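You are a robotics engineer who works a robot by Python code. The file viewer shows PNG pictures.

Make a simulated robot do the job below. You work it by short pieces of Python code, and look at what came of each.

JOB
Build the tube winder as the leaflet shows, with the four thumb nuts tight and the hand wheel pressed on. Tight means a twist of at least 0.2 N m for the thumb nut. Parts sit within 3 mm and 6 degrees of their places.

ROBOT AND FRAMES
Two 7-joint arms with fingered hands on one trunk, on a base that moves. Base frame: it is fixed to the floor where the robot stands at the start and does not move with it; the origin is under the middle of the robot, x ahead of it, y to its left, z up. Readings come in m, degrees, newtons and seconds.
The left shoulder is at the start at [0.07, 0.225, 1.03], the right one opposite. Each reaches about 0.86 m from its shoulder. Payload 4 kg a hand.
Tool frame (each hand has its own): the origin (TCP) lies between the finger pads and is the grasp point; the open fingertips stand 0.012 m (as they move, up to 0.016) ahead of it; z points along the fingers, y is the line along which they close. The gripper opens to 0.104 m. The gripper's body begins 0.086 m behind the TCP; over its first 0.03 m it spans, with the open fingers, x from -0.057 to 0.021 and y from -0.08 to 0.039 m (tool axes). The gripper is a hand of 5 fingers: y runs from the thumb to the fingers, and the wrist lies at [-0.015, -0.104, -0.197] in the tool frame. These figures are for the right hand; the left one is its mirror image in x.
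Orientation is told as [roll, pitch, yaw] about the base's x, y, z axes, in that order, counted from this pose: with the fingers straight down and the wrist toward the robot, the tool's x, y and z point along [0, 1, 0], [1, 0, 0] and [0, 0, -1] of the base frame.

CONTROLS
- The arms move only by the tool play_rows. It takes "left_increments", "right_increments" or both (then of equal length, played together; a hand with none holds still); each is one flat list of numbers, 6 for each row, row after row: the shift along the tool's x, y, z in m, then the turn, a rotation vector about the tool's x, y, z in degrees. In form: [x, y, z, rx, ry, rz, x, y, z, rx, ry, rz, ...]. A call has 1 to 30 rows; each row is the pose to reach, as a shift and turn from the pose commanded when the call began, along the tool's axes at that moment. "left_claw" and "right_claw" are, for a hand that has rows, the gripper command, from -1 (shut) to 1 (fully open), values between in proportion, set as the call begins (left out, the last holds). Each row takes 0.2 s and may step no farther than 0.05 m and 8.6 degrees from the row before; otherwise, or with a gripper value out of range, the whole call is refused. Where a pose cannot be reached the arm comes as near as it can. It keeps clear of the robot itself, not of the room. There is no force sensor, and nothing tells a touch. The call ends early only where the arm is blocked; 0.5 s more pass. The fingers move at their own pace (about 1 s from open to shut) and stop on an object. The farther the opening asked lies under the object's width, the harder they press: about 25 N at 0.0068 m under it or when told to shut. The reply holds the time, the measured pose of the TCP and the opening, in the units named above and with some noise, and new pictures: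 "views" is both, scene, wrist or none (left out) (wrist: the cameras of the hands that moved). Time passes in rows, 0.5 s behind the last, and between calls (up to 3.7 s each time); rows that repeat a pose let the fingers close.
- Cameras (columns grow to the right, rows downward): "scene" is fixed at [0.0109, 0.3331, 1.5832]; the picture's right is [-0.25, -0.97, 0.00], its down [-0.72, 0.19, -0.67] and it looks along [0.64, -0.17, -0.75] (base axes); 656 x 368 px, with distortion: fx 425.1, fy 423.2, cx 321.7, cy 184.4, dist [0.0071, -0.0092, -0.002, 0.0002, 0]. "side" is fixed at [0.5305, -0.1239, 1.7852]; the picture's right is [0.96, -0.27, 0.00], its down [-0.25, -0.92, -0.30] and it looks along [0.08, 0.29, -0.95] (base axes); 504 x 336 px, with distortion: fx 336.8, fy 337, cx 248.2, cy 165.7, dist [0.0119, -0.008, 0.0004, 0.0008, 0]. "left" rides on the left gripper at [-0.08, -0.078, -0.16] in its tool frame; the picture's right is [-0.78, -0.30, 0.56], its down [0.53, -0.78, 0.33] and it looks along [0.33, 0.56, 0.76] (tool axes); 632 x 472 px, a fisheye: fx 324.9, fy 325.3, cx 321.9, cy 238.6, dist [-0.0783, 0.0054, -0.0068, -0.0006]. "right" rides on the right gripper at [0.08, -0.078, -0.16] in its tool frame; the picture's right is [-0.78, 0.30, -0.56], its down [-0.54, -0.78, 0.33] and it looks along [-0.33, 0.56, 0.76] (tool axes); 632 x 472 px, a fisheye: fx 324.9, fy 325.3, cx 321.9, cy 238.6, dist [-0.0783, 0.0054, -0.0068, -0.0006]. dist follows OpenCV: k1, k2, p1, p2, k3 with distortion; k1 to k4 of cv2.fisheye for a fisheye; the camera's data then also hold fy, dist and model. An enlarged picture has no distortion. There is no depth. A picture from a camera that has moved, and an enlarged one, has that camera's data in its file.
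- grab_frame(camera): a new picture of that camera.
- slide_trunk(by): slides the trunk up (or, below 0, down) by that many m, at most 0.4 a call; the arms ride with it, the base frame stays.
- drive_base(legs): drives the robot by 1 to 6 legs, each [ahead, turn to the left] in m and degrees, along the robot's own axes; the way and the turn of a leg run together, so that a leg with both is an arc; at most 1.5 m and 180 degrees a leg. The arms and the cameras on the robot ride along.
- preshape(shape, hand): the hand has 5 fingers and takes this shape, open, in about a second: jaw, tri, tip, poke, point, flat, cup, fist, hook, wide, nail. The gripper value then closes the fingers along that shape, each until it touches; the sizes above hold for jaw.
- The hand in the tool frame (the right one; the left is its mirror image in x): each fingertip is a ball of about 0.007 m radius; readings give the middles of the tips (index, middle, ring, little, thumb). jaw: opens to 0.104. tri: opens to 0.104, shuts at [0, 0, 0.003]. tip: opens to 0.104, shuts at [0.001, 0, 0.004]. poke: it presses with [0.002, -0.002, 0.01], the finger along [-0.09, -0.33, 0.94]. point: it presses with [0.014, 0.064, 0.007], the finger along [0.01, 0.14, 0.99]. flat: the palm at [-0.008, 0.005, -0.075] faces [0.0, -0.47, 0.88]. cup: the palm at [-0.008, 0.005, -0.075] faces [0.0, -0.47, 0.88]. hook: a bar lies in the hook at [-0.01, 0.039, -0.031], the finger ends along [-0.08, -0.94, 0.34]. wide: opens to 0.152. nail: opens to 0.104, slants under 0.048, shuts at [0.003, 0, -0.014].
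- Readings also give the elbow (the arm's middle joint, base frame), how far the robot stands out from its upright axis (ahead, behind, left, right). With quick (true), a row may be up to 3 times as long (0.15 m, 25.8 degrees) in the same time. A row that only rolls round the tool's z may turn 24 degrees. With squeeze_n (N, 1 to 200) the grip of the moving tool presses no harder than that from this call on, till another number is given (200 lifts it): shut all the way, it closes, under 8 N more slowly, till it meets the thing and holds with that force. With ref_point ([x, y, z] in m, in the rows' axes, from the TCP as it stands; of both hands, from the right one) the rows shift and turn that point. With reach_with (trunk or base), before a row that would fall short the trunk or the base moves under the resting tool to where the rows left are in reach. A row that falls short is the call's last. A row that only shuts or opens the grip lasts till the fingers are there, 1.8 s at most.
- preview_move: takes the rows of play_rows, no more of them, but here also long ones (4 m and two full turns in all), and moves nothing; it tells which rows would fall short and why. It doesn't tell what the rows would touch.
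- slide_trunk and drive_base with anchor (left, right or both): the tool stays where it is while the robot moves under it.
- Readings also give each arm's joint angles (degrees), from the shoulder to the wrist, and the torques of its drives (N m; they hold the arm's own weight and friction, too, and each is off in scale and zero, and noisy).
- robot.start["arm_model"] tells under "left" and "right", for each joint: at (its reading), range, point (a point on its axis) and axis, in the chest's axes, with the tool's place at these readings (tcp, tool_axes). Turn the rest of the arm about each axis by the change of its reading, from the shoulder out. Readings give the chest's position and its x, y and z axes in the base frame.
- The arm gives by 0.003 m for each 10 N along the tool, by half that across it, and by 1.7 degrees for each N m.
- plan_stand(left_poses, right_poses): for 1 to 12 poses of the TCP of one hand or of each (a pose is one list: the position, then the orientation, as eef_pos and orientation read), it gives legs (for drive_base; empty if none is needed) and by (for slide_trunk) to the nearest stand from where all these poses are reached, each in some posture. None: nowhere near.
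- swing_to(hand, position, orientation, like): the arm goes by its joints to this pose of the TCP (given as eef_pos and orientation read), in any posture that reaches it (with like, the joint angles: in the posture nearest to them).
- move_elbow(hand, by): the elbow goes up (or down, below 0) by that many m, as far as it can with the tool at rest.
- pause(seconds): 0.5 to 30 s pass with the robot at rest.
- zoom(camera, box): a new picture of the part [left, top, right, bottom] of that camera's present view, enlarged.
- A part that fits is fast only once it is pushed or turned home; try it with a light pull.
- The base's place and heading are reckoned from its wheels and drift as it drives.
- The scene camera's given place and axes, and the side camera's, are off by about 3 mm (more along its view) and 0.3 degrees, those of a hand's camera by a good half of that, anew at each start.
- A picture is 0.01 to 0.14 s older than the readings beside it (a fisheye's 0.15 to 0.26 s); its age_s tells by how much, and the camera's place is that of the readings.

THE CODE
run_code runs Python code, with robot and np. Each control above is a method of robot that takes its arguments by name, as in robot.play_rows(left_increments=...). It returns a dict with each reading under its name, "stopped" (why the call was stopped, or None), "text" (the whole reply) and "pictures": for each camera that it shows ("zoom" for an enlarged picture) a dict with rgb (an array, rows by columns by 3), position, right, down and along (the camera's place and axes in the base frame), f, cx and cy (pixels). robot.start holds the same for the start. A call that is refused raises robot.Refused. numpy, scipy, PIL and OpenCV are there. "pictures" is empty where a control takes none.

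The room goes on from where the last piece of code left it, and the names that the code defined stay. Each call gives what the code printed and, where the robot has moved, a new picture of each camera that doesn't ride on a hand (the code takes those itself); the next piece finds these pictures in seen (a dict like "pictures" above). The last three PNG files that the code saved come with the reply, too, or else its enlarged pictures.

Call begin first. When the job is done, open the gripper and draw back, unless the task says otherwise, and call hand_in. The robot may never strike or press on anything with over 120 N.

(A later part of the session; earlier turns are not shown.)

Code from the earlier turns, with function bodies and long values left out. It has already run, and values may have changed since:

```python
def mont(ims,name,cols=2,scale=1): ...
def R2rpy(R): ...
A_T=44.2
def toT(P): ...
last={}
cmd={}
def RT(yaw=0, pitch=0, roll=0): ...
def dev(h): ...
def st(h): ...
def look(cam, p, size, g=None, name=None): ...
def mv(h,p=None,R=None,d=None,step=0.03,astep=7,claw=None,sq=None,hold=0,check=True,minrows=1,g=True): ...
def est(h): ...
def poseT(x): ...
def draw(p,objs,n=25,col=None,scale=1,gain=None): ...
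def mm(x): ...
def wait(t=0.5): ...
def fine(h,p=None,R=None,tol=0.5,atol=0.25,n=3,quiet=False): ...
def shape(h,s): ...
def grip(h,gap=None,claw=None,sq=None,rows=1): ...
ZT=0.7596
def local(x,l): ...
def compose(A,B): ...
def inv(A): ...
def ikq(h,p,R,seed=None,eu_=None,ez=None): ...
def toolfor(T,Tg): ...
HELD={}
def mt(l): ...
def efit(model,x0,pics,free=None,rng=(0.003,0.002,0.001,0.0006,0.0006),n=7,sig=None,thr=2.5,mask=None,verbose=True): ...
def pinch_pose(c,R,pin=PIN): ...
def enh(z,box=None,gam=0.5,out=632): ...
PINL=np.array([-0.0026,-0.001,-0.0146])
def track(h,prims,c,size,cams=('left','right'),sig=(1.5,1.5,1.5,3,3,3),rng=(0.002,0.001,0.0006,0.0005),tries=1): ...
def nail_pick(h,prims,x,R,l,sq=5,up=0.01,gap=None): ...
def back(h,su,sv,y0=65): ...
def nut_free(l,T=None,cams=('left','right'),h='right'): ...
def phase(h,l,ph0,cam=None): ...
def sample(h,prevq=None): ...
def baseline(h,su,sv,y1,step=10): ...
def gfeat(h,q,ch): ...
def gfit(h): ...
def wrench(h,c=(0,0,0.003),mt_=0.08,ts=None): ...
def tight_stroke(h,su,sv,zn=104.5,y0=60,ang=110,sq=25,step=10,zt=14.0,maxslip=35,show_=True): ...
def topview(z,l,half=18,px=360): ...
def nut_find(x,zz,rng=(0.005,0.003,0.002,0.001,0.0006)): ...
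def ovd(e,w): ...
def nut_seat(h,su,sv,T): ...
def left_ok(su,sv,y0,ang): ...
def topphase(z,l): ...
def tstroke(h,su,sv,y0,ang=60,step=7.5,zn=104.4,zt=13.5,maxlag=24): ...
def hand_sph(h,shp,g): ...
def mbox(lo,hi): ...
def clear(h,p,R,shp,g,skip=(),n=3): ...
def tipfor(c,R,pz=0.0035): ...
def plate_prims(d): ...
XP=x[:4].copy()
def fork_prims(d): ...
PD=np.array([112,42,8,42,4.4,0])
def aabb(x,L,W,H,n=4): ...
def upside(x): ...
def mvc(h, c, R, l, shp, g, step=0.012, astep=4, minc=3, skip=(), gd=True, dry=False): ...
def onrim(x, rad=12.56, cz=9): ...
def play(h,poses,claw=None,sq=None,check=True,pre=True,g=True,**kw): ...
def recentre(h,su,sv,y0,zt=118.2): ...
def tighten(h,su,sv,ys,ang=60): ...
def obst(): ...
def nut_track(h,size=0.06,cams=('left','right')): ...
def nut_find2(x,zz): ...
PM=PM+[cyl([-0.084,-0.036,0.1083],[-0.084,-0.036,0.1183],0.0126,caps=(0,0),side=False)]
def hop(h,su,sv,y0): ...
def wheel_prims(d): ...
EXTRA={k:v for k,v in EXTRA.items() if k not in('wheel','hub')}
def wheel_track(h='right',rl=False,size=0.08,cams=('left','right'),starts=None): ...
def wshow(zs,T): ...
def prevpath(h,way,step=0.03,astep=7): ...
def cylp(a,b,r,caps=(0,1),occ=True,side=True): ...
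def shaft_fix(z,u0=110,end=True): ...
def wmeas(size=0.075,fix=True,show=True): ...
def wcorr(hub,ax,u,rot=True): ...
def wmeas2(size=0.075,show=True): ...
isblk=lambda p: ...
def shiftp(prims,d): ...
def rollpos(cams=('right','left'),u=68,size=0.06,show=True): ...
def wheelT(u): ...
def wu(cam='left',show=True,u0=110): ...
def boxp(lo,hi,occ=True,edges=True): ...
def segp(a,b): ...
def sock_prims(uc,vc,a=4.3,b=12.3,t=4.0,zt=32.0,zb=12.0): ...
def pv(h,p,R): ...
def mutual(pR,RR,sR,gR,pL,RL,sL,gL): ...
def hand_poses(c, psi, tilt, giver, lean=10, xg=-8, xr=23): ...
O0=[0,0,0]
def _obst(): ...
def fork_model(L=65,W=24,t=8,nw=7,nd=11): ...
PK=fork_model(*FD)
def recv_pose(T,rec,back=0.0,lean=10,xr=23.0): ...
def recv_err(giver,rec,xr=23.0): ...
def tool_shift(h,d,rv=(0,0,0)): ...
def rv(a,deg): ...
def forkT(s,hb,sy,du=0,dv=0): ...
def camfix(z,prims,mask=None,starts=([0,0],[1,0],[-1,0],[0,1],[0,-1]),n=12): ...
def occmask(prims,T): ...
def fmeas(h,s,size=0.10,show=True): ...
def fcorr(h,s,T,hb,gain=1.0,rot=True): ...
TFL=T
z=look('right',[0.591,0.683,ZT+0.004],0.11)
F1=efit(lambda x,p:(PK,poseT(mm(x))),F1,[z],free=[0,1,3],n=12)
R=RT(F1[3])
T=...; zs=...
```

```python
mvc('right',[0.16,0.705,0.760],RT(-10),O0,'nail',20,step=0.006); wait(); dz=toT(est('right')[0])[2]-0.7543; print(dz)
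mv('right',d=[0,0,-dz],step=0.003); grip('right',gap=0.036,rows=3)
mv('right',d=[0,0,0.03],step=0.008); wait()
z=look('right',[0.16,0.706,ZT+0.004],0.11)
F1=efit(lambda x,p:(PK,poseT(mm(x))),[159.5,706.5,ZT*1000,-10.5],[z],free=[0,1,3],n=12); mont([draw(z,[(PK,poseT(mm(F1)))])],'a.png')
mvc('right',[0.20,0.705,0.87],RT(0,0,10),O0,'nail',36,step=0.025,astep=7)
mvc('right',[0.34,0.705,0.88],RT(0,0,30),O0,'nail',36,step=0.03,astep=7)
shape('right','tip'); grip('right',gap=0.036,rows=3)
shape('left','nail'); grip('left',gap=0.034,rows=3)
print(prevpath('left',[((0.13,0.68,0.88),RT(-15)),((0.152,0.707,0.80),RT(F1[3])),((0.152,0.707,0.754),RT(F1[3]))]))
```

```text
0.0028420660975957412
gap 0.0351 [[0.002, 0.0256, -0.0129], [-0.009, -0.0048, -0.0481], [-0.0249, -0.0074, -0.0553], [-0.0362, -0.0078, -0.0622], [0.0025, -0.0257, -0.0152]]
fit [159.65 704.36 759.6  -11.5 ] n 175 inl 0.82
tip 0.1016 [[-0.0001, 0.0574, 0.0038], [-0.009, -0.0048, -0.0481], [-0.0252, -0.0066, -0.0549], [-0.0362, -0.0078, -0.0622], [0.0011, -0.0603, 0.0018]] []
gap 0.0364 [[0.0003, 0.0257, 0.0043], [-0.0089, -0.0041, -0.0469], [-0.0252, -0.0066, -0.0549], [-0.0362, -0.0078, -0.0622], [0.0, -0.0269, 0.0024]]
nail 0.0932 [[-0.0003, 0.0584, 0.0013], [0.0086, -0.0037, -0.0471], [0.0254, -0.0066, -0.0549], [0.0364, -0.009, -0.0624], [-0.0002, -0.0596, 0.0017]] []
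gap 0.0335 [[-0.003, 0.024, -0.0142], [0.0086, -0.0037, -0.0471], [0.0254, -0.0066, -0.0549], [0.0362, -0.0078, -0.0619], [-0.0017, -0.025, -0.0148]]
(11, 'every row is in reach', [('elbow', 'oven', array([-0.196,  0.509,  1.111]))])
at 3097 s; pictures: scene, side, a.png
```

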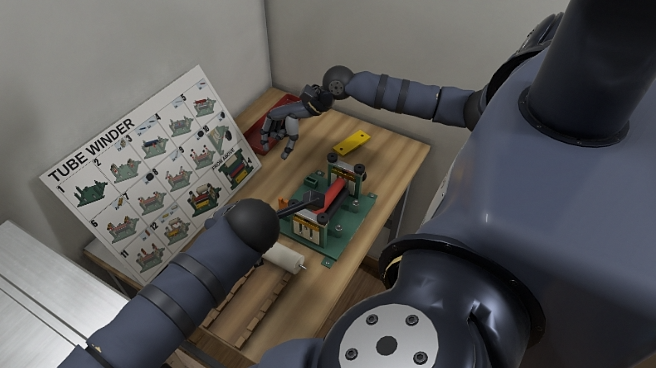

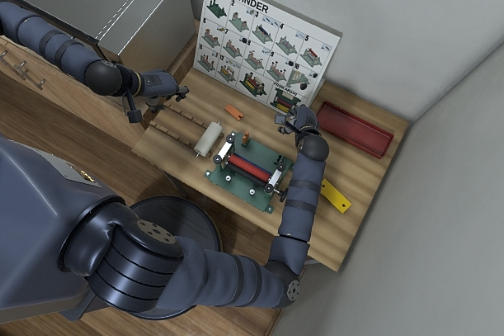

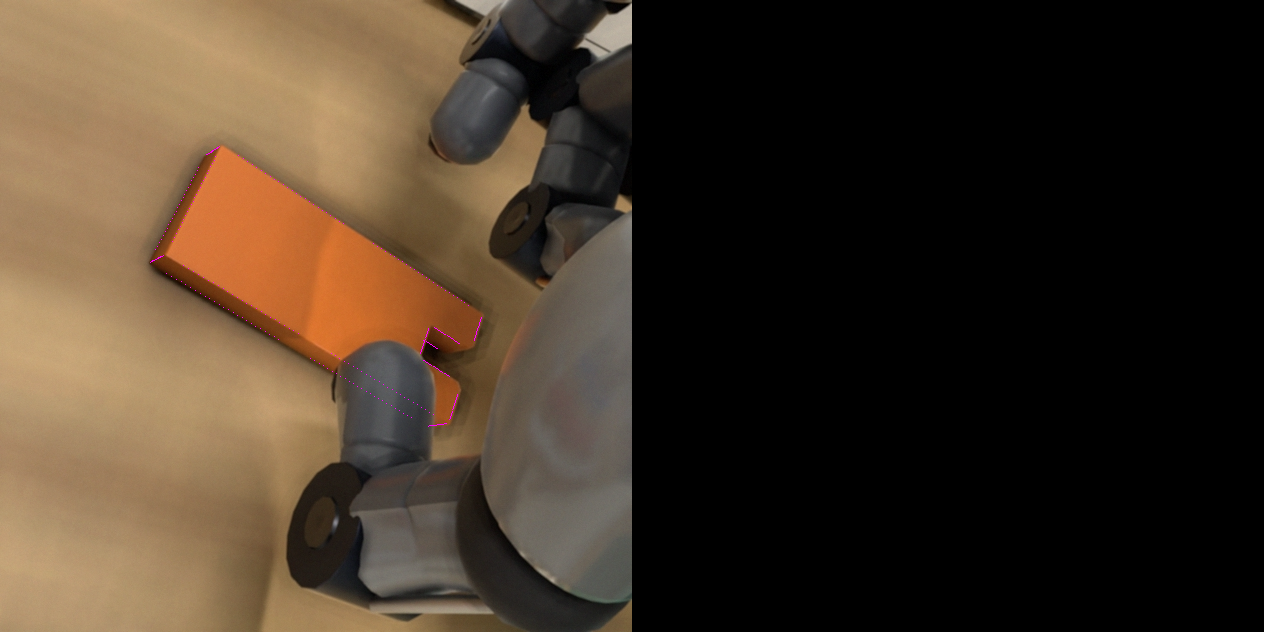

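```python
mvc('left',[0.13,0.68,0.88],RT(-15),O0,'nail',34,step=0.03,astep=7)
mvc('left',[0.150,0.707,0.80],RT(F1[3]),O0,'nail',34,step=0.02,astep=7); fine('left'); print(st('left'))
z=look('left',[0.16,0.704,ZT+0.004],0.11)
F1=efit(lambda x,p:(PK,poseT(mm(x))),F1,[z],free=[0,1,3],n=12)
R=RT(F1[3]); p=pinch_pose(local(F1,(-7,0,8.6)),R,PINL); print(clear('left',p,R,'nail',34),prevpath('left',[(p,R)]))
nail_pick('left',PK,F1,R,(-7,0,8.6),sq=6,up=0.012); print(last['left_finger_gap'],last['left_fingertips'])
T,zs=track('left',PK,(0,0,4),0.10); mont([draw(z,[(PK,T)]) for z in zs],'a.png'); print(st('left'))
```

```text
elbow [-0.207  0.529  1.161] [] None
elbow [-0.197  0.544  1.196] [] None
fine l [0.15  0.707 0.8  ] [ 0.5  0.2 -0.3] [ 0.31 -0.2   0.27]
l T=[0.1503 0.7065 0.7994] o=[ -0.1  -0.3 -11.2] dev=[ 0.3 -0.5 -0.6] [ 0.3 -0.2  0.3] gap=0.0338 q=[66.6, 6.5, -110.9, 74.2, 28.4, -54.5, 90.4] elb=[-0.15  0.53  1.14]
fit [158.95 703.24 759.6  -11.51] n 197 inl 0.91
[(6, 'table', (10, 22, -22)), (10, 'roll_shaft', (0, -46, -55)), (15, 'nut-84,36', (-80, -78, -160))] (2, 'every row is in reach', [('elbow', 'oven', array([-0.131,  0.519,  1.12 ]))])
fine l [0.1497 0.7061 0.7696] [-0.5 -0.1 -0.1] [ 0.05  0.19 -0.19]
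elbow [-0.118  0.541  1.163] [] None
down [-1.5  1.   0.3]
gap 0.0185 [[-0.0039, 0.0156, -0.0132], [0.0084, -0.0042, -0.0548], [0.0251, -0.0078, -0.0629], [0.0356, -0.0065, -0.0673], [-0.0037, -0.0178, -0.0149]]
0.0187 [[-0.0039, 0.0156, -0.0132], [0.0095, -0.0009, -0.0583], [0.0249, -0.0049, -0.0654], [0.0368, -0.006, -0.0702], [-0.0037, -0.0178, -0.0149]]
[-11.6  -0.4  -5.4] (array([160.3, 704.8, 772.2]), array([  0.13,   0.29, -11.98])) {'n': 368, 'f': 0.96} 0.0187
l T=[0.1485 0.707  0.7663] o=[ -0.1   0.3 -11.8] dev=[-1.2  0.9  0.7] [-0.3 -0.  -0.3] gap=0.0187 q=[66.8, 3.1, -118.1, 68.1, 29.9, -48.5, 94.6] elb=[-0.13  0.53  1.14]
at 3114 s; pictures: scene, side, a.png
```

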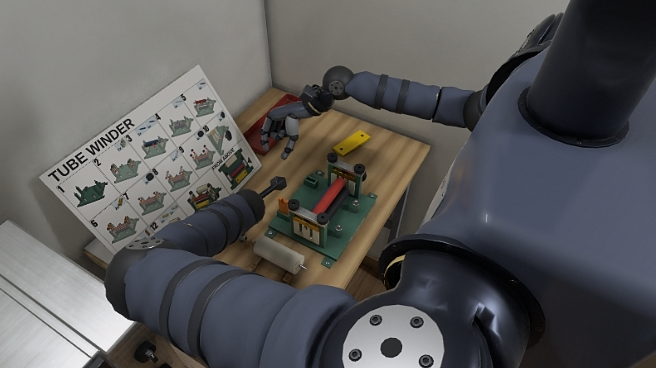

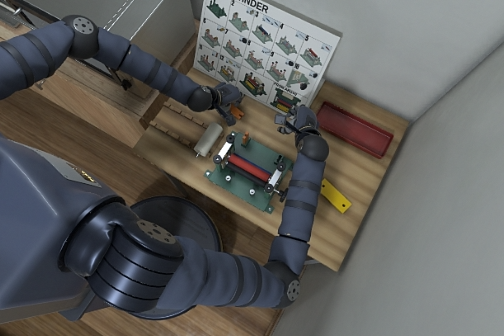

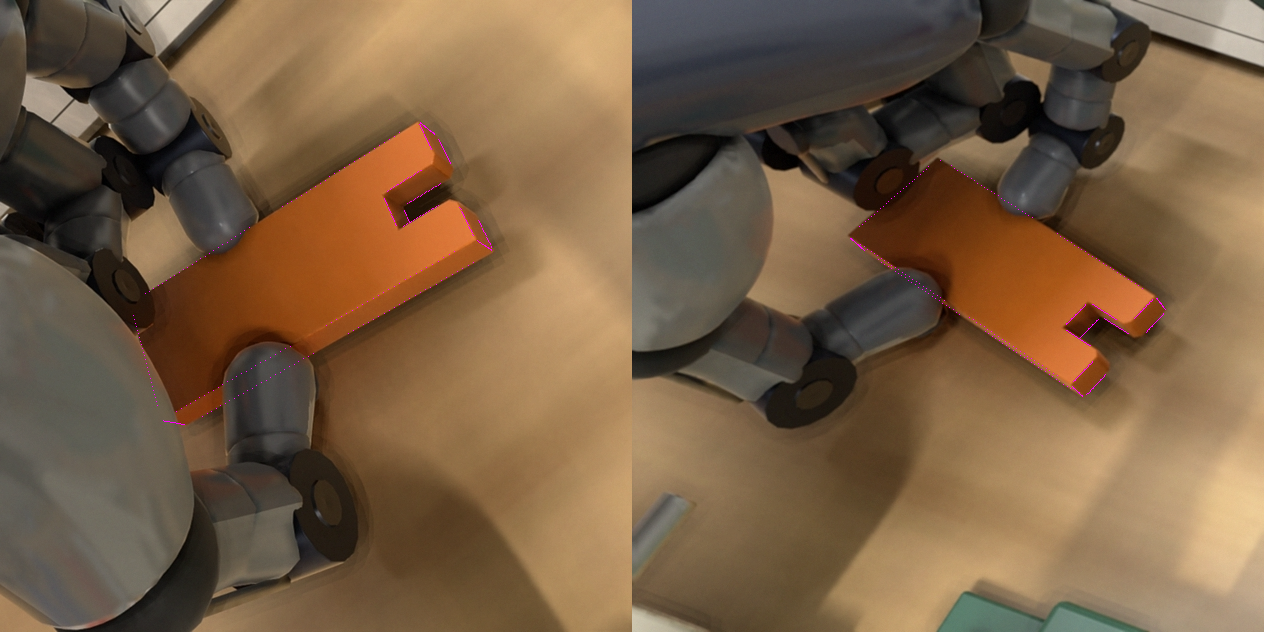

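```python
H=HELD['left']; lf=H[0]+H[1]@[0,0,0.004]; CH=np.array([0.222,0.705,0.84])
mvc('left',[0.165,0.706,0.80],RT(-11.5),lf,'nail',20,step=0.006); print(last['left_finger_gap'])
mvc('left',[0.195,0.706,0.828],RT(-6,0,-20),lf,'nail',20,step=0.010,astep=4); print(last['left_finger_gap'])
mvc('left',CH,RT(0,0,-40),lf,'nail',20,step=0.010,astep=4); wait(); print(st('left'))
T,zs=track('left',PK,(0,0,4),0.10)
p,R=recv_pose(T,'right',0.030); o=R2rpy(R); o[2]-=A_T; print(p,o)
mvc('right',p,R,O0,'tip',36,step=0.02,astep=6); wait()
T,zs=track('left',PK,(0,0,4),0.10); mont([draw(z,[(PK,T)]) for z in zs],'a.png')
p,R=recv_pose(T,'right',0.0); print(mutual(p,R,'tip',36,toT(cmd['left'][0]),cmd['left'][1],'nail',20),clear('right',p,R,'tip',36),np.round(dev('right')[0],1))
```

```text
0.0187
0.0187
elbow [-0.147  0.544  1.178] [] None
elbow [-0.11   0.554  1.223] [] None
l T=[0.219  0.7071 0.8251] o=[-40.2   0.4  -0. ] dev=[-0.2  1.7 -0.2] [-0.4 -0.2  0. ] gap=0.0187 q=[63.9, 10.4, -112.1, 74.6, 2.6, -30.3, 141.9] elb=[-0.17  0.52  1.13]
[-11.8  -0.6  -5.6] (array([225.5, 706.2, 837. ]), array([  0.41, -38.76,   0.04])) {'n': 376, 'f': 0.99} 0.0187
[0.2667 0.7062 0.8758] [41.2403 -0.3163  0.2976]
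[-11.5  -0.1  -4.6] (array([225.9, 706.9, 836.3]), array([  0.51, -38.62,   0.09])) {'n': 374, 'f': 0.98} 0.0187
(15, (0, 25, 3), (-4, 33, -17)) [(32, 'forkL', (0, -37, -15)), (55, 'nut84,36', (-40, -62, -128)), (65, 'sockL', (0, -25, 3))] [-2.6  0.1  0.8]
at 3123 s; pictures: scene, side, a.png
```

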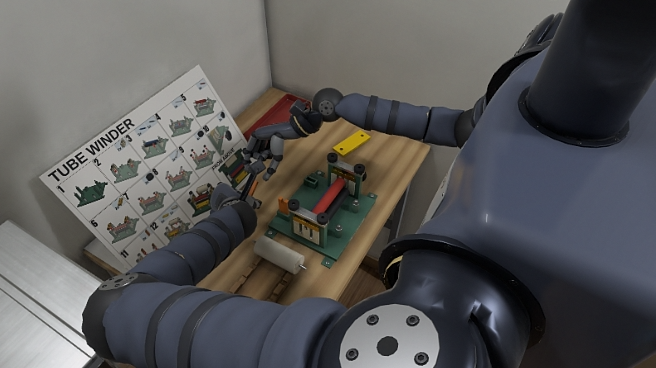

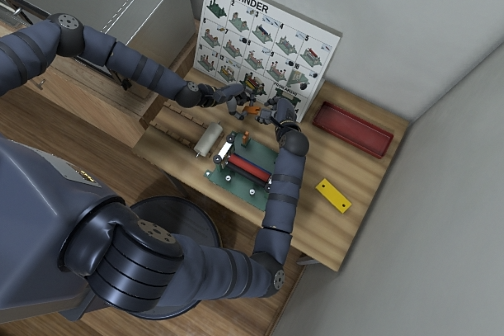

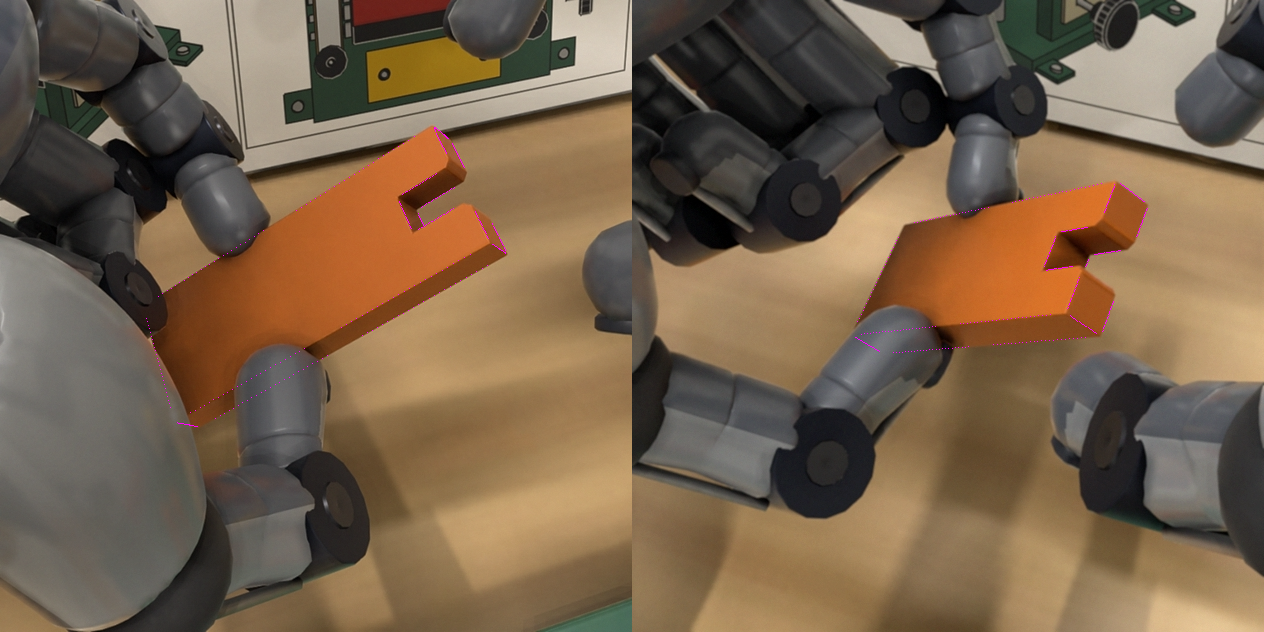

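```python
d0=toT(est('right')[0])-toT(cmd['right'][0]); mv('right',p=p-d0*0.7,R=R,step=0.008)
e,Hl,T,zs=recv_err('left','right')
for i in range(3):
    if abs(e[0]-0.2)<0.7 and abs(e[1]+0.6)<1.0 and abs(e[2]-2.5)<1.6: break
    tool_shift('right',[(e[0]-0.2)*0.8,(e[1]+0.6)*0.8,(e[2]-2.5)*0.8]); e,Hl,T,zs=recv_err('left','right')
if abs(e[0])<1.3 and abs(e[1])<2:
    grip('right',claw=-1,sq=14,rows=4); e,Hl,T,zs=recv_err('left','right'); HELD['right']=Hl; print(last['right_finger_gap'],last['right_fingertips'])
mont([draw(z,[(PK,T)]) for z in zs],'a.png')
```

```text
[-12.2  -0.5  -5.1] (array([226. , 706.7, 837.1]), array([  1.08, -39.15,   1.97])) {'n': 332, 'f': 0.93} 0.0178
grip point in tool [ 2.4 -0.2  1.6] axis [-0.17  0.03 -0.98] width dir [0.04 1.   0.02]
[-12.8  -1.5  -7.2] (array([225.2, 705.6, 839.2]), array([  0.43, -38.79,   3.02])) {'n': 344, 'f': 0.98} 0.0178
grip point in tool [ 1.8 -0.1  1.6] axis [-0.18  0.05 -0.98] width dir [0.04 1.   0.04]
[-12.4  -0.5  -5.3] (array([226.1, 706.6, 837.4]), array([  0.72, -38.62,   3.11])) {'n': 377, 'f': 0.98} 0.0178
grip point in tool [-0.6  0.9  3.7] axis [-0.18  0.05 -0.98] width dir [0.04 1.   0.04]
[-12.2  -0.2  -4.6] (array([226.4, 706.9, 836.7]), array([  0.96, -38.99,   2.79])) {'n': 339, 'f': 0.93} 0.0178
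grip point in tool [ 0.1 -1.8  3.3] axis [-0.17  0.04 -0.98] width dir [0.04 1.   0.03]
gap 0.0205 [[0.0, 0.0164, 0.0029], [-0.0087, -0.0027, -0.0566], [-0.025, -0.0059, -0.0634], [-0.0349, -0.0068, -0.0686], [-0.0009, -0.0162, 0.0033]]
[-12.    0.3  -4.4] (array([226.4, 707.5, 836.5]), array([ -0.14, -38.04,   4.62])) {'n': 348, 'f': 0.98} 0.0177
grip point in tool [-0.6 -0.3  3.3] axis [-0.19  0.07 -0.98] width dir [0.05 1.   0.06]
0.0205 [[0.0, 0.0164, 0.0029], [-0.0087, -0.0027, -0.0566], [-0.025, -0.0059, -0.0634], [-0.0349, -0.0068, -0.0686], [-0.0009, -0.0162, 0.0033]]
at 3128 s; pictures: scene, side, a.png
```

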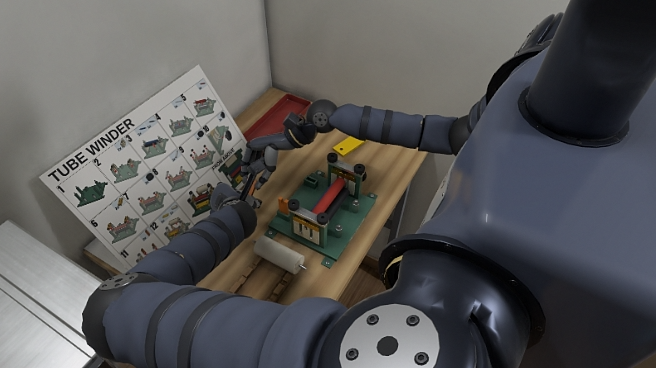

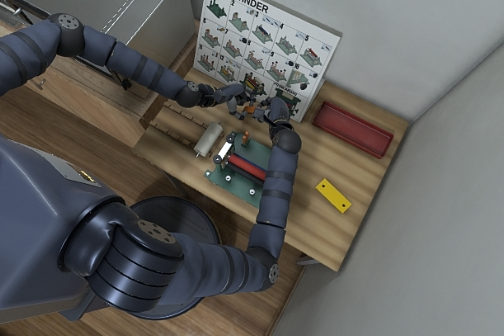

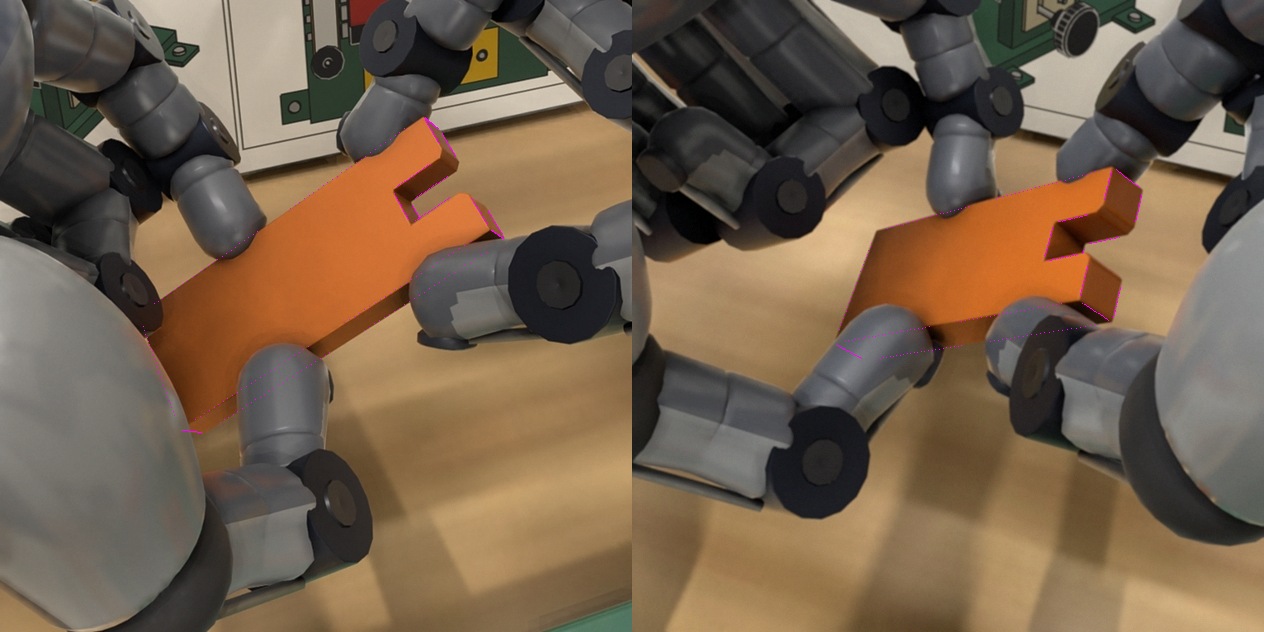

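```python
grip('left',gap=0.042,rows=3)
P,R=cmd['left']; mv('left',p=toT(P-R[:,2]*0.032),step=0.008)
T,zs=track('right',PK,(0,0,4),0.10); print(np.round(HELD['right'][1][:,0],3),np.round(HELD['right'][1][:,1],3))
sy=np.sign(toT(T[1][:,1])[1]); p,R=toolfor(forkT(1,44,sy),HELD['right']); o=R2rpy(R); o[2]-=A_T; print(sy,p,o,clear('right',p,R,'tip',24),clear('right',p-[0,0,0.032],R,'tip',34))
mvc('right',[0.30,0.705,0.868],RT(0,0,20),O0,'tip',24,step=0.012,astep=5); print(last['right_finger_gap'])
mvc('right',[0.365,0.68,0.866],R,O0,'tip',24,step=0.012,astep=5); print(last['right_finger_gap'])
mvc('right',p,R,O0,'tip',24,step=0.010,astep=5); fine('right'); print(st('right'))
pl=np.array([0.22,0.715,0.87]); Rl=RT(-45,0,-35); print(prevpath('left',[(pl,Rl)]),clear('left',pl,Rl,'nail',42),mutual(p,R,'tip',24,pl,Rl,'nail',42))
mvc('left',pl,Rl,O0,'nail',42,step=0.025,astep=7)
e,ang,T=fmeas('right',1)
```

```text
gap 0.0425 [[-0.0017, 0.028, -0.0138], [0.0088, -0.0045, -0.0471], [0.0253, -0.0068, -0.0571], [0.0374, -0.0079, -0.0611], [-0.0011, -0.0296, -0.0155]]
elbow [-0.149  0.539  1.164] [] None
[-0.6 -1.5 26. ] (array([227.1, 708.2, 837. ]), array([ -0.14, -39.95,   3.96])) {'n': 389, 'f': 0.99} 0.0202
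[-0.158  0.058 -0.986] [0.041 0.998 0.052]
1.0 [0.3683 0.6276 0.8626] [-9.0919 -3.3232 -1.7205] [(7, 'nut84,36', (0, -31, -15)), (12, 'sideR', (0, -25, -6)), (30, 'rollers', (0, -25, -6))] [(8, 'nut84,36', (0, -40, -31)), (8, 'rollers', (0, -36, -15)), (9, 'sideR', (0, -36, -15))]
0.0202
0.0202
fine r [0.3683 0.6276 0.8626] [ 0.8 -0.1  0.6] [-0.34 -0.26  0.13]
r T=[0.3694 0.627  0.8637] o=[-9.4 -3.  -1.6] dev=[ 1.1 -0.5  1.1] [-0.3 -0.3  0.1] gap=0.0202 q=[6.3, 41.9, -29.7, 116.0, 7.0, -70.9, 39.9] elb=[0.53 0.26 1.03]
(7, 'every row is in reach', [('fore', 'oven', array([-0.064,  0.58 ,  1.089]))]) [(61, 'leaflet', (43, 35, -38)), (83, 'forkL', (-2, -28, -15)), (90, 'roll', (-2, -44, -22))] (121, (2, 43, -36), (-4, 44, -17))
elbow [-0.157  0.553  1.208] [] None
bottom du,dv,z [-1.03  0.   44.16] lean u,v, yaw [1.6 0.2 0.1] 405 [(114, array([-0.9, -0.5])), (116, array([ 0.4, -0.5]))] in tool [-0.3 -0.   3.3] 0.0202
at 3144 s; pictures: scene, side, a.png
```

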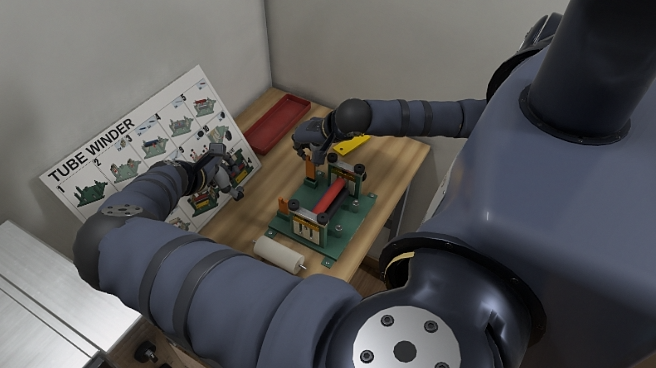

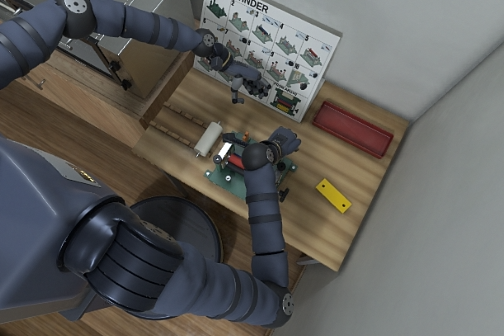

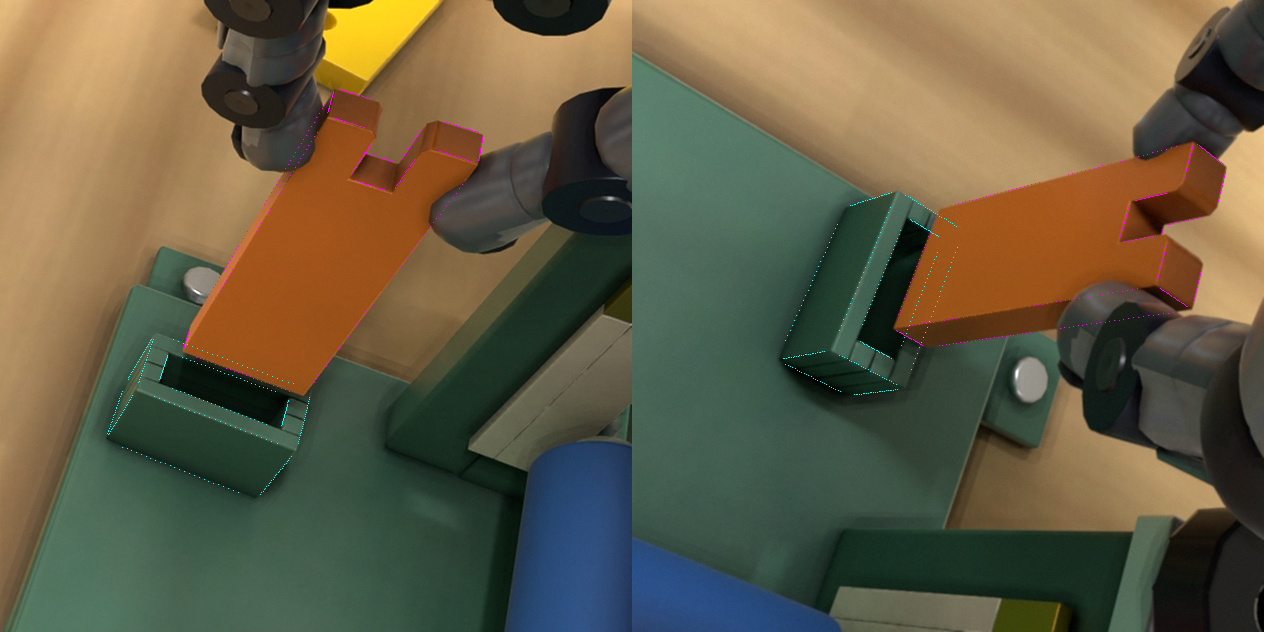

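```python
fcorr('right',1,T,36.5,gain=0.8); e,ang,T=fmeas('right',1)
fcorr('right',1,T,33.8,gain=0.6,rot=np.abs(ang).max()>0.7); e,ang,T=fmeas('right',1)
for i in range(4):
    if np.abs(e[:2]).max()<0.35: break
    fcorr('right',1,T,33.6,gain=0.6,rot=False); e,ang,T=fmeas('right',1)
if np.abs(e[:2]).max()<0.45:
    mv('right',d=[0,0,-0.005],step=0.0015); e,ang,T=fmeas('right',1); print(dev('right'))
```

```text
bottom du,dv,z [-1.29  0.12 35.49] lean u,v, yaw [ 0.6 -0.4 -0. ] 394 [(107, array([-0.8, -0.3])), (101, array([ 0.1, -0.4]))] in tool [-0.1 -0.2  2.9] 0.0202
bottom du,dv,z [-0.2   0.82 34.36] lean u,v, yaw [ 0.5 -0.5 -0.2] 396 [(109, array([-0.8, -0.3])), (99, array([ 0.5, -0.6]))] in tool [-0.3 -0.3  2.9] 0.0205
bottom du,dv,z [-0.17  0.36 33.59] lean u,v, yaw [ 0.5 -0.7 -0.2] 397 [(106, array([-0.7, -0.3])), (103, array([ 0.4, -0.1]))] in tool [-0.2 -0.3  2.9] 0.0205
bottom du,dv,z [ 0.53 -0.3  33.33] lean u,v, yaw [ 0.5 -0.7 -0.3] 397 [(104, array([-0.7, -0.4])), (100, array([ 0.4, -0.2]))] in tool [-0.2 -0.3  2.8] 0.0205
bottom du,dv,z [-0.79  0.22 34.17] lean u,v, yaw [ 0.5 -0.7 -0.2] 396 [(105, array([-0.8, -0.3])), (105, array([ 0.6, -0. ]))] in tool [-0.2 -0.3  2.9] 0.0205
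bottom du,dv,z [-0.26  0.01 33.61] lean u,v, yaw [ 0.5 -0.7 -0.3] 393 [(104, array([-0.7, -0.3])), (102, array([ 0. , -0.5]))] in tool [-0.1 -0.4  2.6] 0.0205
bottom du,dv,z [ 0.01 -0.44 28.36] lean u,v, yaw [ 0.5 -0.7 -0.3] 358 [(105, array([-0.7, -0.4])), (99, array([-0.1, -0.1]))] in tool [-0.1 -0.4  2.7] 0.0205
(array([-0.0403, -0.2226,  0.1233]), array([0.143 , 0.068 , 0.2604]))
at 3153 s; pictures: scene, side, a.png
```

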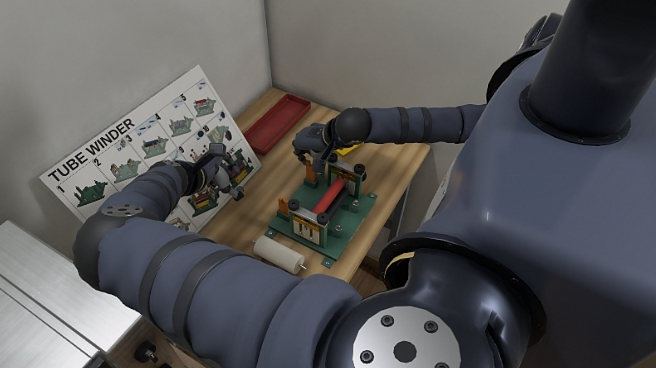

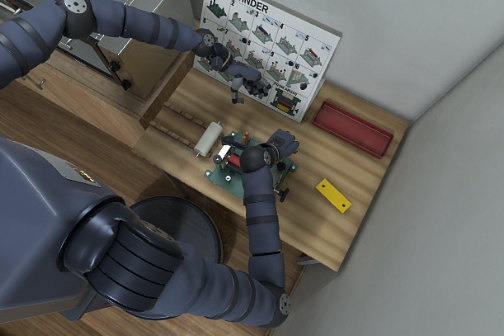

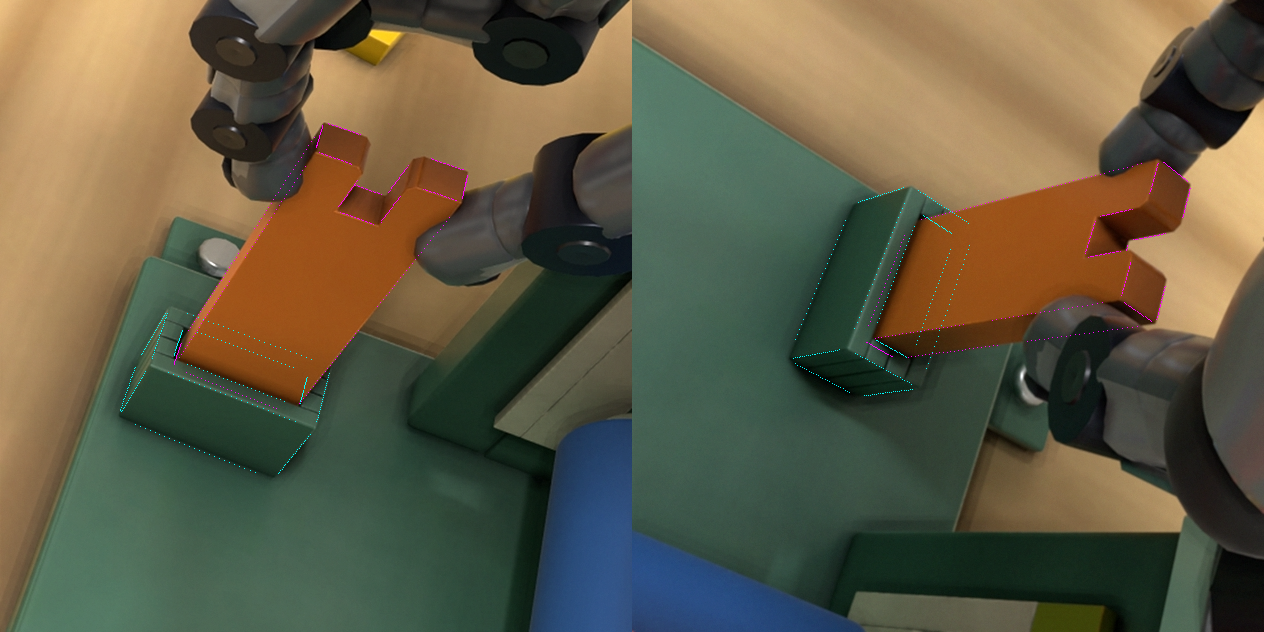

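```python
for d in (0.008,0.007,0.003):
    mv('right',d=[0,0.0001,-d],step=0.002); e,ang,T=fmeas('right',1); print(np.round(dev('right')[0],1),np.round(wrench('right')[0],1))
if e[2]<13:
    grip('right',gap=0.034,rows=3); wait(); e,ang,T=fmeas('right',1); TFR=T
    mv('right',d=[-0.002,0.003,0.03],step=0.008); mv('right',d=[0.0,0.01,0.04],step=0.02); wait()
    HELD['right']=compose(inv(est('right')),TFR); e,ang,T=fmeas('right',1); TFR=T
```

```text
bottom du,dv,z [-0.42 -0.33 20.67] lean u,v, yaw [ 0.3 -0.9 -0.3] 333 [(105, array([-0.9, -0.2])), (98, array([-0.3, -0.2]))] in tool [-0.2 -0.3  3. ] 0.0206
[-0.5 -0.7  0.7] [ 1.  -0.6  0.7  0.  -0.   0.1]
bottom du,dv,z [-0.02  0.46 13.96] lean u,v, yaw [ 1.4 -0.7 -0.3] 310 [(102, array([-0.9, -0.3])), (104, array([ 0.5, -0.2]))] in tool [-0.1 -0.4  2.9] 0.0206
[1.  0.4 1. ] [ 0.7 -0.7  0.5  0.  -0.1  0.1]
bottom du,dv,z [-0.35  0.23 12.46] lean u,v, yaw [ 2.  -0.3  0.6] 302 [(106, array([-0.4,  0. ])), (101, array([-0.3, -0.2]))] in tool [-0.5 -0.3  2.4] 0.0208
[0.6 1.  1.6] [ 1.4 -1.1 -2.6  0.  -0.1  0.1]
gap 0.0361 [[-0.0003, 0.0242, 0.0044], [-0.0092, -0.0044, -0.0476], [-0.0247, -0.0072, -0.0561], [-0.0353, -0.0079, -0.0627], [-0.0007, -0.0254, 0.0032]]
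bottom du,dv,z [-0.32 -0.52 12.23] lean u,v, yaw [ 0.3  0.  -0.1] 341 [(108, array([-0.6,  0.2])), (106, array([-0.5, -0.1]))] in tool [1.3 0.1 0.7] 0.0361
bottom du,dv,z [-0.02 -0.53 12.06] lean u,v, yaw [-0.   0.   0.1] 350 [(107, array([-0.5, -0.2])), (106, array([ 0.2, -0.3]))] in tool [  9.8 -17.3  69.7] 0.0361
at 3163 s; pictures: scene, side, a.png
```

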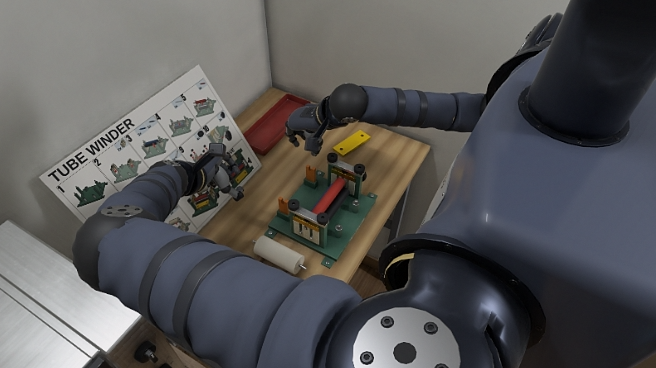

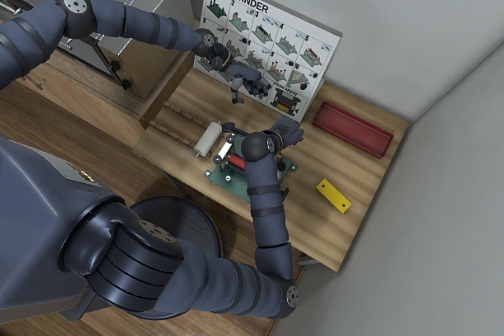

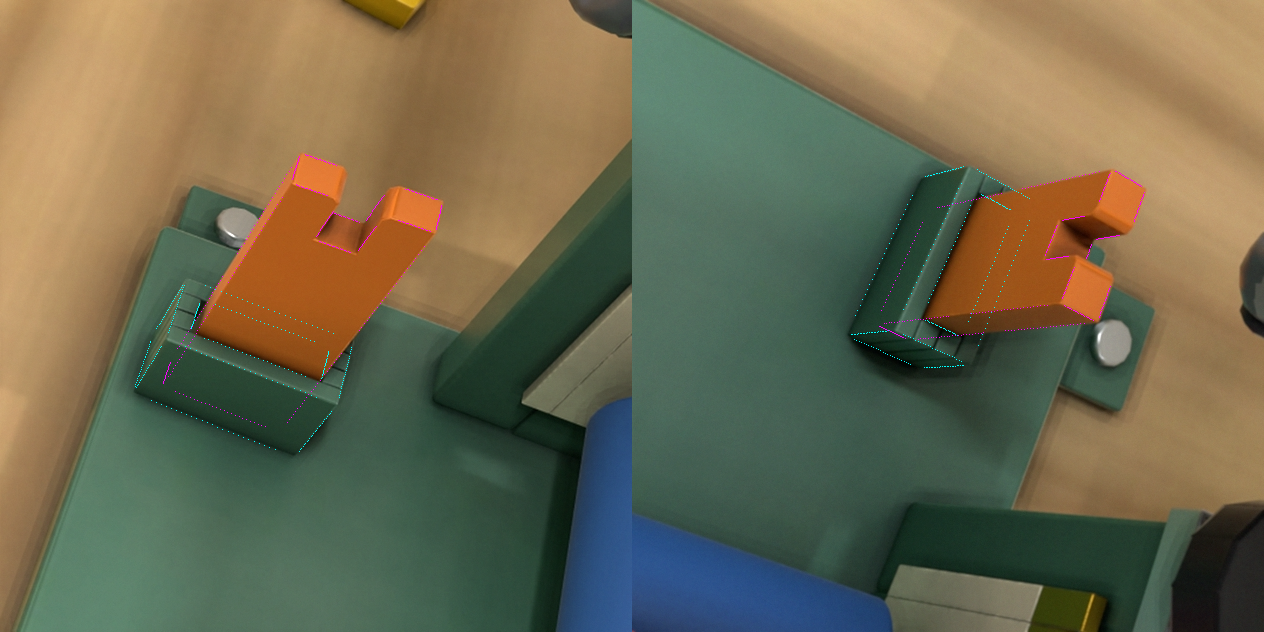

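```python
EXTRA['forkR']=mbox([56,70,12],[64,95,78])
print(PD,XP); print([ (p[0],np.round(p[1]*1000,1),np.round(p[2]*1000,1),p[3]) for p in PM if p[0]!='seg' and p[1][1]<-0.04 and abs(p[1][0])<0.06 ])
print([ (np.round(p[1]*1000,1),np.round(p[2]*1000,1)) for p in PM if p[0]=='box' and p[2][2]<0.0135 ])
for h,u,yaws in(('right',20,(0,10,20,30)),('left',-20,(0,-10,-20,-30))):
    for yw in yaws:
        R=RT(yw,-86,0); p=mt([u,-65,47.8])-toT(R@[0,0,0.0035]); print(h,yw,clear(h,p,R,'tri',8),pv(h,p,R)); ikq(h,p,R)
```

```text
[112.   42.    8.   42.    4.4   0. ] [568.7385 615.3356 759.6    -16.1494]
[('cyl', array([-42. , -53.9,  11.7]), array([-42. , -53.9,  43.8]), np.float64(0.007847367257033031)), ('cyl', array([-42. , -53.9,  43.8]), array([-42. , -53.9,  51. ]), np.float64(0.003969352045413481)), ('cyl', array([ 42. , -53.9,  11.7]), array([ 42. , -53.9,  43.8]), np.float64(0.007847367257033031)), ('cyl', array([ 42. , -53.9,  43.8]), array([ 42. , -53.9,  51. ]), np.float64(0.003969352045413481))]
[]
right 0 [(2, 'pinR', (-9, 11, 3)), (5, 'table', (0, -40, -66)), (7, 'mplate', (0, -23, -15))] every row is in reach
ik [   4.   33.  -87.   62. -107. -112.  148.] err 0.0 elbow [0.48 0.24 1.  ]
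right 10 [(1, 'pinR', (-9, 11, 3)), (4, 'table', (0, -40, -66)), (7, 'mplate', (0, -23, -15))] every row is in reach
ik [-23.  14. -12.  61.   9.  87.   3.] err 0.0 elbow [0.39 0.11 0.98]
right 20 [(2, 'pinR', (-9, 11, 3)), (2, 'table', (0, -40, -66)), (7, 'mplate', (0, -23, -15))] every row is in reach
ik [-20.  20. -17.  58.   8.  89.   9.] err 0.0 elbow [0.42 0.13 0.98]
right 30 [(-2, 'table', (0, -40, -66)), (2, 'pinR', (-9, 11, 3)), (6, 'mplate', (0, -23, -15))] every row is in reach
ik [-16.  25. -22.  55.   7.  93.  15.] err 0.0 elbow [0.44 0.15 0.99]
left 0 [(2, 'pinL', (9, 11, 3)), (5, 'table', (0, -40, -66)), (7, 'mplate', (0, -23, -15))] left hand would fall short: row 1 (row 1: the arm would meet the robot's body; short by 0.069 m and 31.0 degrees; no clear posture reaches the last pose from here; with r
ik [   5.  -20.  -90.   30. -111. -102.  127.] err 31.3 elbow [-0.    0.25  0.98]
left -10 [(1, 'pinL', (9, 11, 3)), (4, 'table', (0, -40, -66)), (7, 'mplate', (0, -23, -15))] left hand would fall short: row 1 (row 1: the arm would meet the robot's body; short by 0.055 m and 23.0 degrees; no clear posture reaches the last pose from here; it doe
ik [   6.  -20.  -90.   26. -115.  -99.  134.] err 22.0 elbow [-0.    0.26  0.98]
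left -20 [(2, 'pinL', (9, 11, 3)), (2, 'table', (0, -40, -66)), (7, 'mplate', (0, -23, -15))] left hand would fall short: row 1 (row 1: the arm would meet the robot's body; short by 0.042 m and 16.0 degrees; the last pose is in reach with the trunk moved by -0.15 
ik [   7.  -20.  -90.   22. -120.  -96.  142.] err 13.0 elbow [-0.    0.26  0.98]
left -30 [(-2, 'table', (0, -40, -66)), (2, 'pinL', (9, 11, 3)), (6, 'mplate', (0, -23, -15))] left hand would fall short: row 1 (row 1: the arm would meet the robot's body; short by 0.026 m and 10.0 degrees; the last pose is in reach with the trunk moved by -0.1 m
ik [   8.  -20.  -90.   17. -126.  -95.  152.] err 5.0 elbow [-0.    0.27  0.98]
at 3163 s; pictures: scene, side
```

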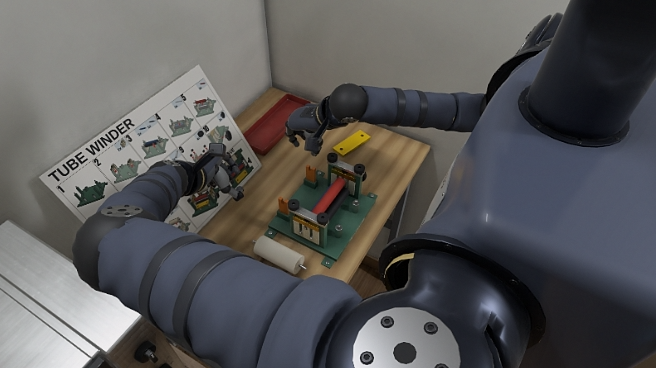

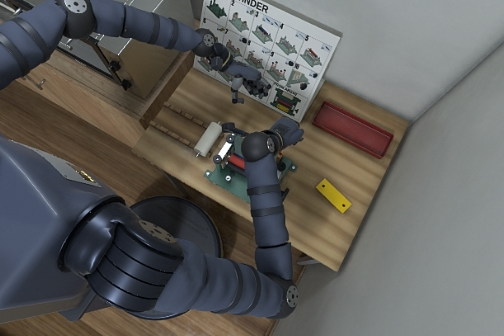

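```python
for yw in(-90,):
    for pt in (0,-10,10):
        R=RT(yw,pt,0); p=mt([0,-58,47.8])+[0,0,-0.005]; print(yw,pt,pv('right',p,R)); ikq('right',p,R)
print(prevpath('right',[((0.40,0.60,0.95),RT(-20)),((0.33,0.49,0.93),RT(-60)),((0.309,0.486,0.88),RT(-90)),((0.309,0.486,0.80),RT(-90))]))
z1=look('side',[0.06,0.57,0.78],0.3); z2=look('scene',[0.06,0.57,0.78],0.3); mont([enh(z1,gam=0.7),enh(z2,gam=0.7)],'a.png')
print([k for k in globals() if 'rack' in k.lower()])
```

```text
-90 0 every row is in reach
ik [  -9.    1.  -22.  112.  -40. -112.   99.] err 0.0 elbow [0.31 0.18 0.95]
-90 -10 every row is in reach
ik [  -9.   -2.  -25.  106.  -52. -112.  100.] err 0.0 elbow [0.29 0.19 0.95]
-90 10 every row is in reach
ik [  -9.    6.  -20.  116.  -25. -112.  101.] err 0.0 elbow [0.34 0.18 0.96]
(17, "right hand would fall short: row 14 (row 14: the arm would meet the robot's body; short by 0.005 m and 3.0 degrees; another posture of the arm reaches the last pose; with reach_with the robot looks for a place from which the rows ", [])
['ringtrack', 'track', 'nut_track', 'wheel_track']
at 3163 s; pictures: scene, side, a.png
```

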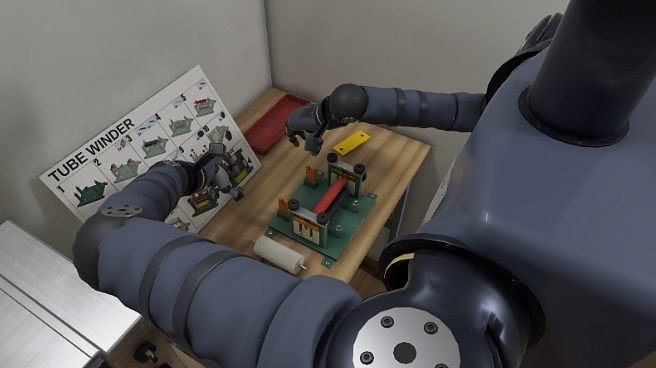

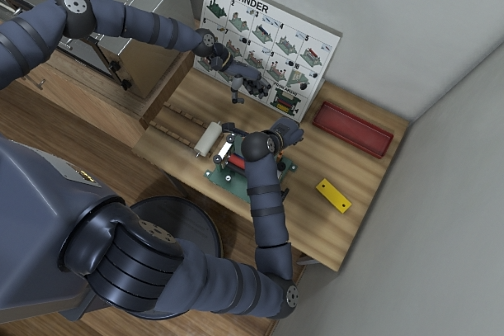

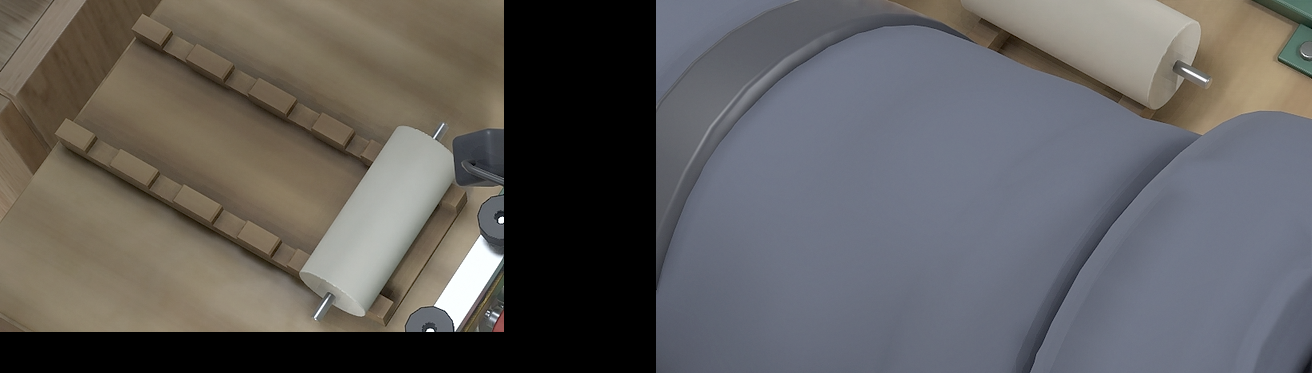

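```python
mvc('right',[0.46,0.64,0.93],RT(-10),O0,'tip',36,step=0.03,astep=7)
shape('right','wide')
for g_ in (0.135,0.124,0.112,0.104):
    grip('right',claw=2*g_/0.152-1,rows=3); wait(); print(last['right_finger_gap'],last['right_fingertips'])
grip('right',claw=2*0.114/0.152-1,rows=3); wait()
tp=toT(cmd['right'][0])+[0,0,0.04]
zl=look('left',tp,0.2); zr=look('right',tp,0.2); zc=look('scene',tp,0.3); zd=look('side',tp,0.3); mont([enh(z,gam=0.7) for z in(zl,zr,zc,zd) if z is not None],'a.png')
for dz in (0,0.04,0.08):
    ikq('right',mt([0,-58,43])-[0,0,dz],RT(-90))
```

```text
wide 0.1482 [[0.0053, 0.0797, -0.013], [-0.0113, 0.0813, -0.0125], [-0.0287, 0.0759, -0.0135], [-0.0481, 0.0695, -0.0294], [-0.0021, -0.0819, -0.0125]] []
gap 0.1345 [[0.0064, 0.0739, -0.0073], [-0.0119, 0.0744, -0.0059], [-0.0269, 0.0745, -0.0091], [-0.0441, 0.0713, -0.0305], [-0.0024, -0.0749, -0.0078]]
0.1351 [[0.0066, 0.0739, -0.0081], [-0.0119, 0.0744, -0.0059], [-0.0269, 0.0745, -0.0091], [-0.0441, 0.0713, -0.0305], [-0.0024, -0.0749, -0.0078]]
gap 0.1238 [[0.0052, 0.0685, -0.0029], [-0.0115, 0.0686, -0.0019], [-0.0269, 0.0687, -0.0053], [-0.0428, 0.0663, -0.0261], [0.0001, -0.0691, -0.0045]]
0.1241 [[0.0052, 0.0685, -0.0029], [-0.0115, 0.0686, -0.0019], [-0.0269, 0.0687, -0.0053], [-0.0428, 0.0663, -0.0261], [0.0001, -0.0691, -0.0045]]
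gap 0.1119 [[0.0057, 0.0624, 0.0007], [-0.0114, 0.0635, 0.0023], [-0.0274, 0.0631, -0.0023], [-0.044, 0.0604, -0.0214], [-0.0008, -0.0641, 0.0001]]
0.1119 [[0.0057, 0.0624, 0.0007], [-0.0114, 0.0635, 0.0023], [-0.0274, 0.0631, -0.0023], [-0.044, 0.0604, -0.0214], [-0.0008, -0.0641, 0.0001]]
gap 0.1019 [[0.0055, 0.0581, 0.0034], [-0.0115, 0.0596, 0.0043], [-0.0279, 0.0597, 0.0002], [-0.0436, 0.0566, -0.0185], [0.0005, -0.0604, 0.0017]]
0.1014 [[0.0055, 0.0581, 0.0034], [-0.0115, 0.0596, 0.0043], [-0.0279, 0.0597, 0.0002], [-0.0436, 0.0566, -0.0185], [-0.0005, -0.0596, 0.002]]
gap 0.1141 [[0.0066, 0.064, 0.0], [-0.0109, 0.0634, 0.001], [-0.0282, 0.0639, -0.0015], [-0.043, 0.0616, -0.0231], [-0.0004, -0.064, -0.0013]]
ik [ -10.    1.  -22.  112.  -40. -112.   99.] err 0.0 elbow [0.31 0.18 0.95]
ik [  -6.   10.  -30.  105.  -29. -111.  112.] err 0.0 elbow [0.36 0.2  0.96]
ik [  -6.    9.  -30.   97.  -28. -105.  116.] err 0.0 elbow [0.36 0.2  0.95]
at 3175 s; pictures: scene, side, a.png
```

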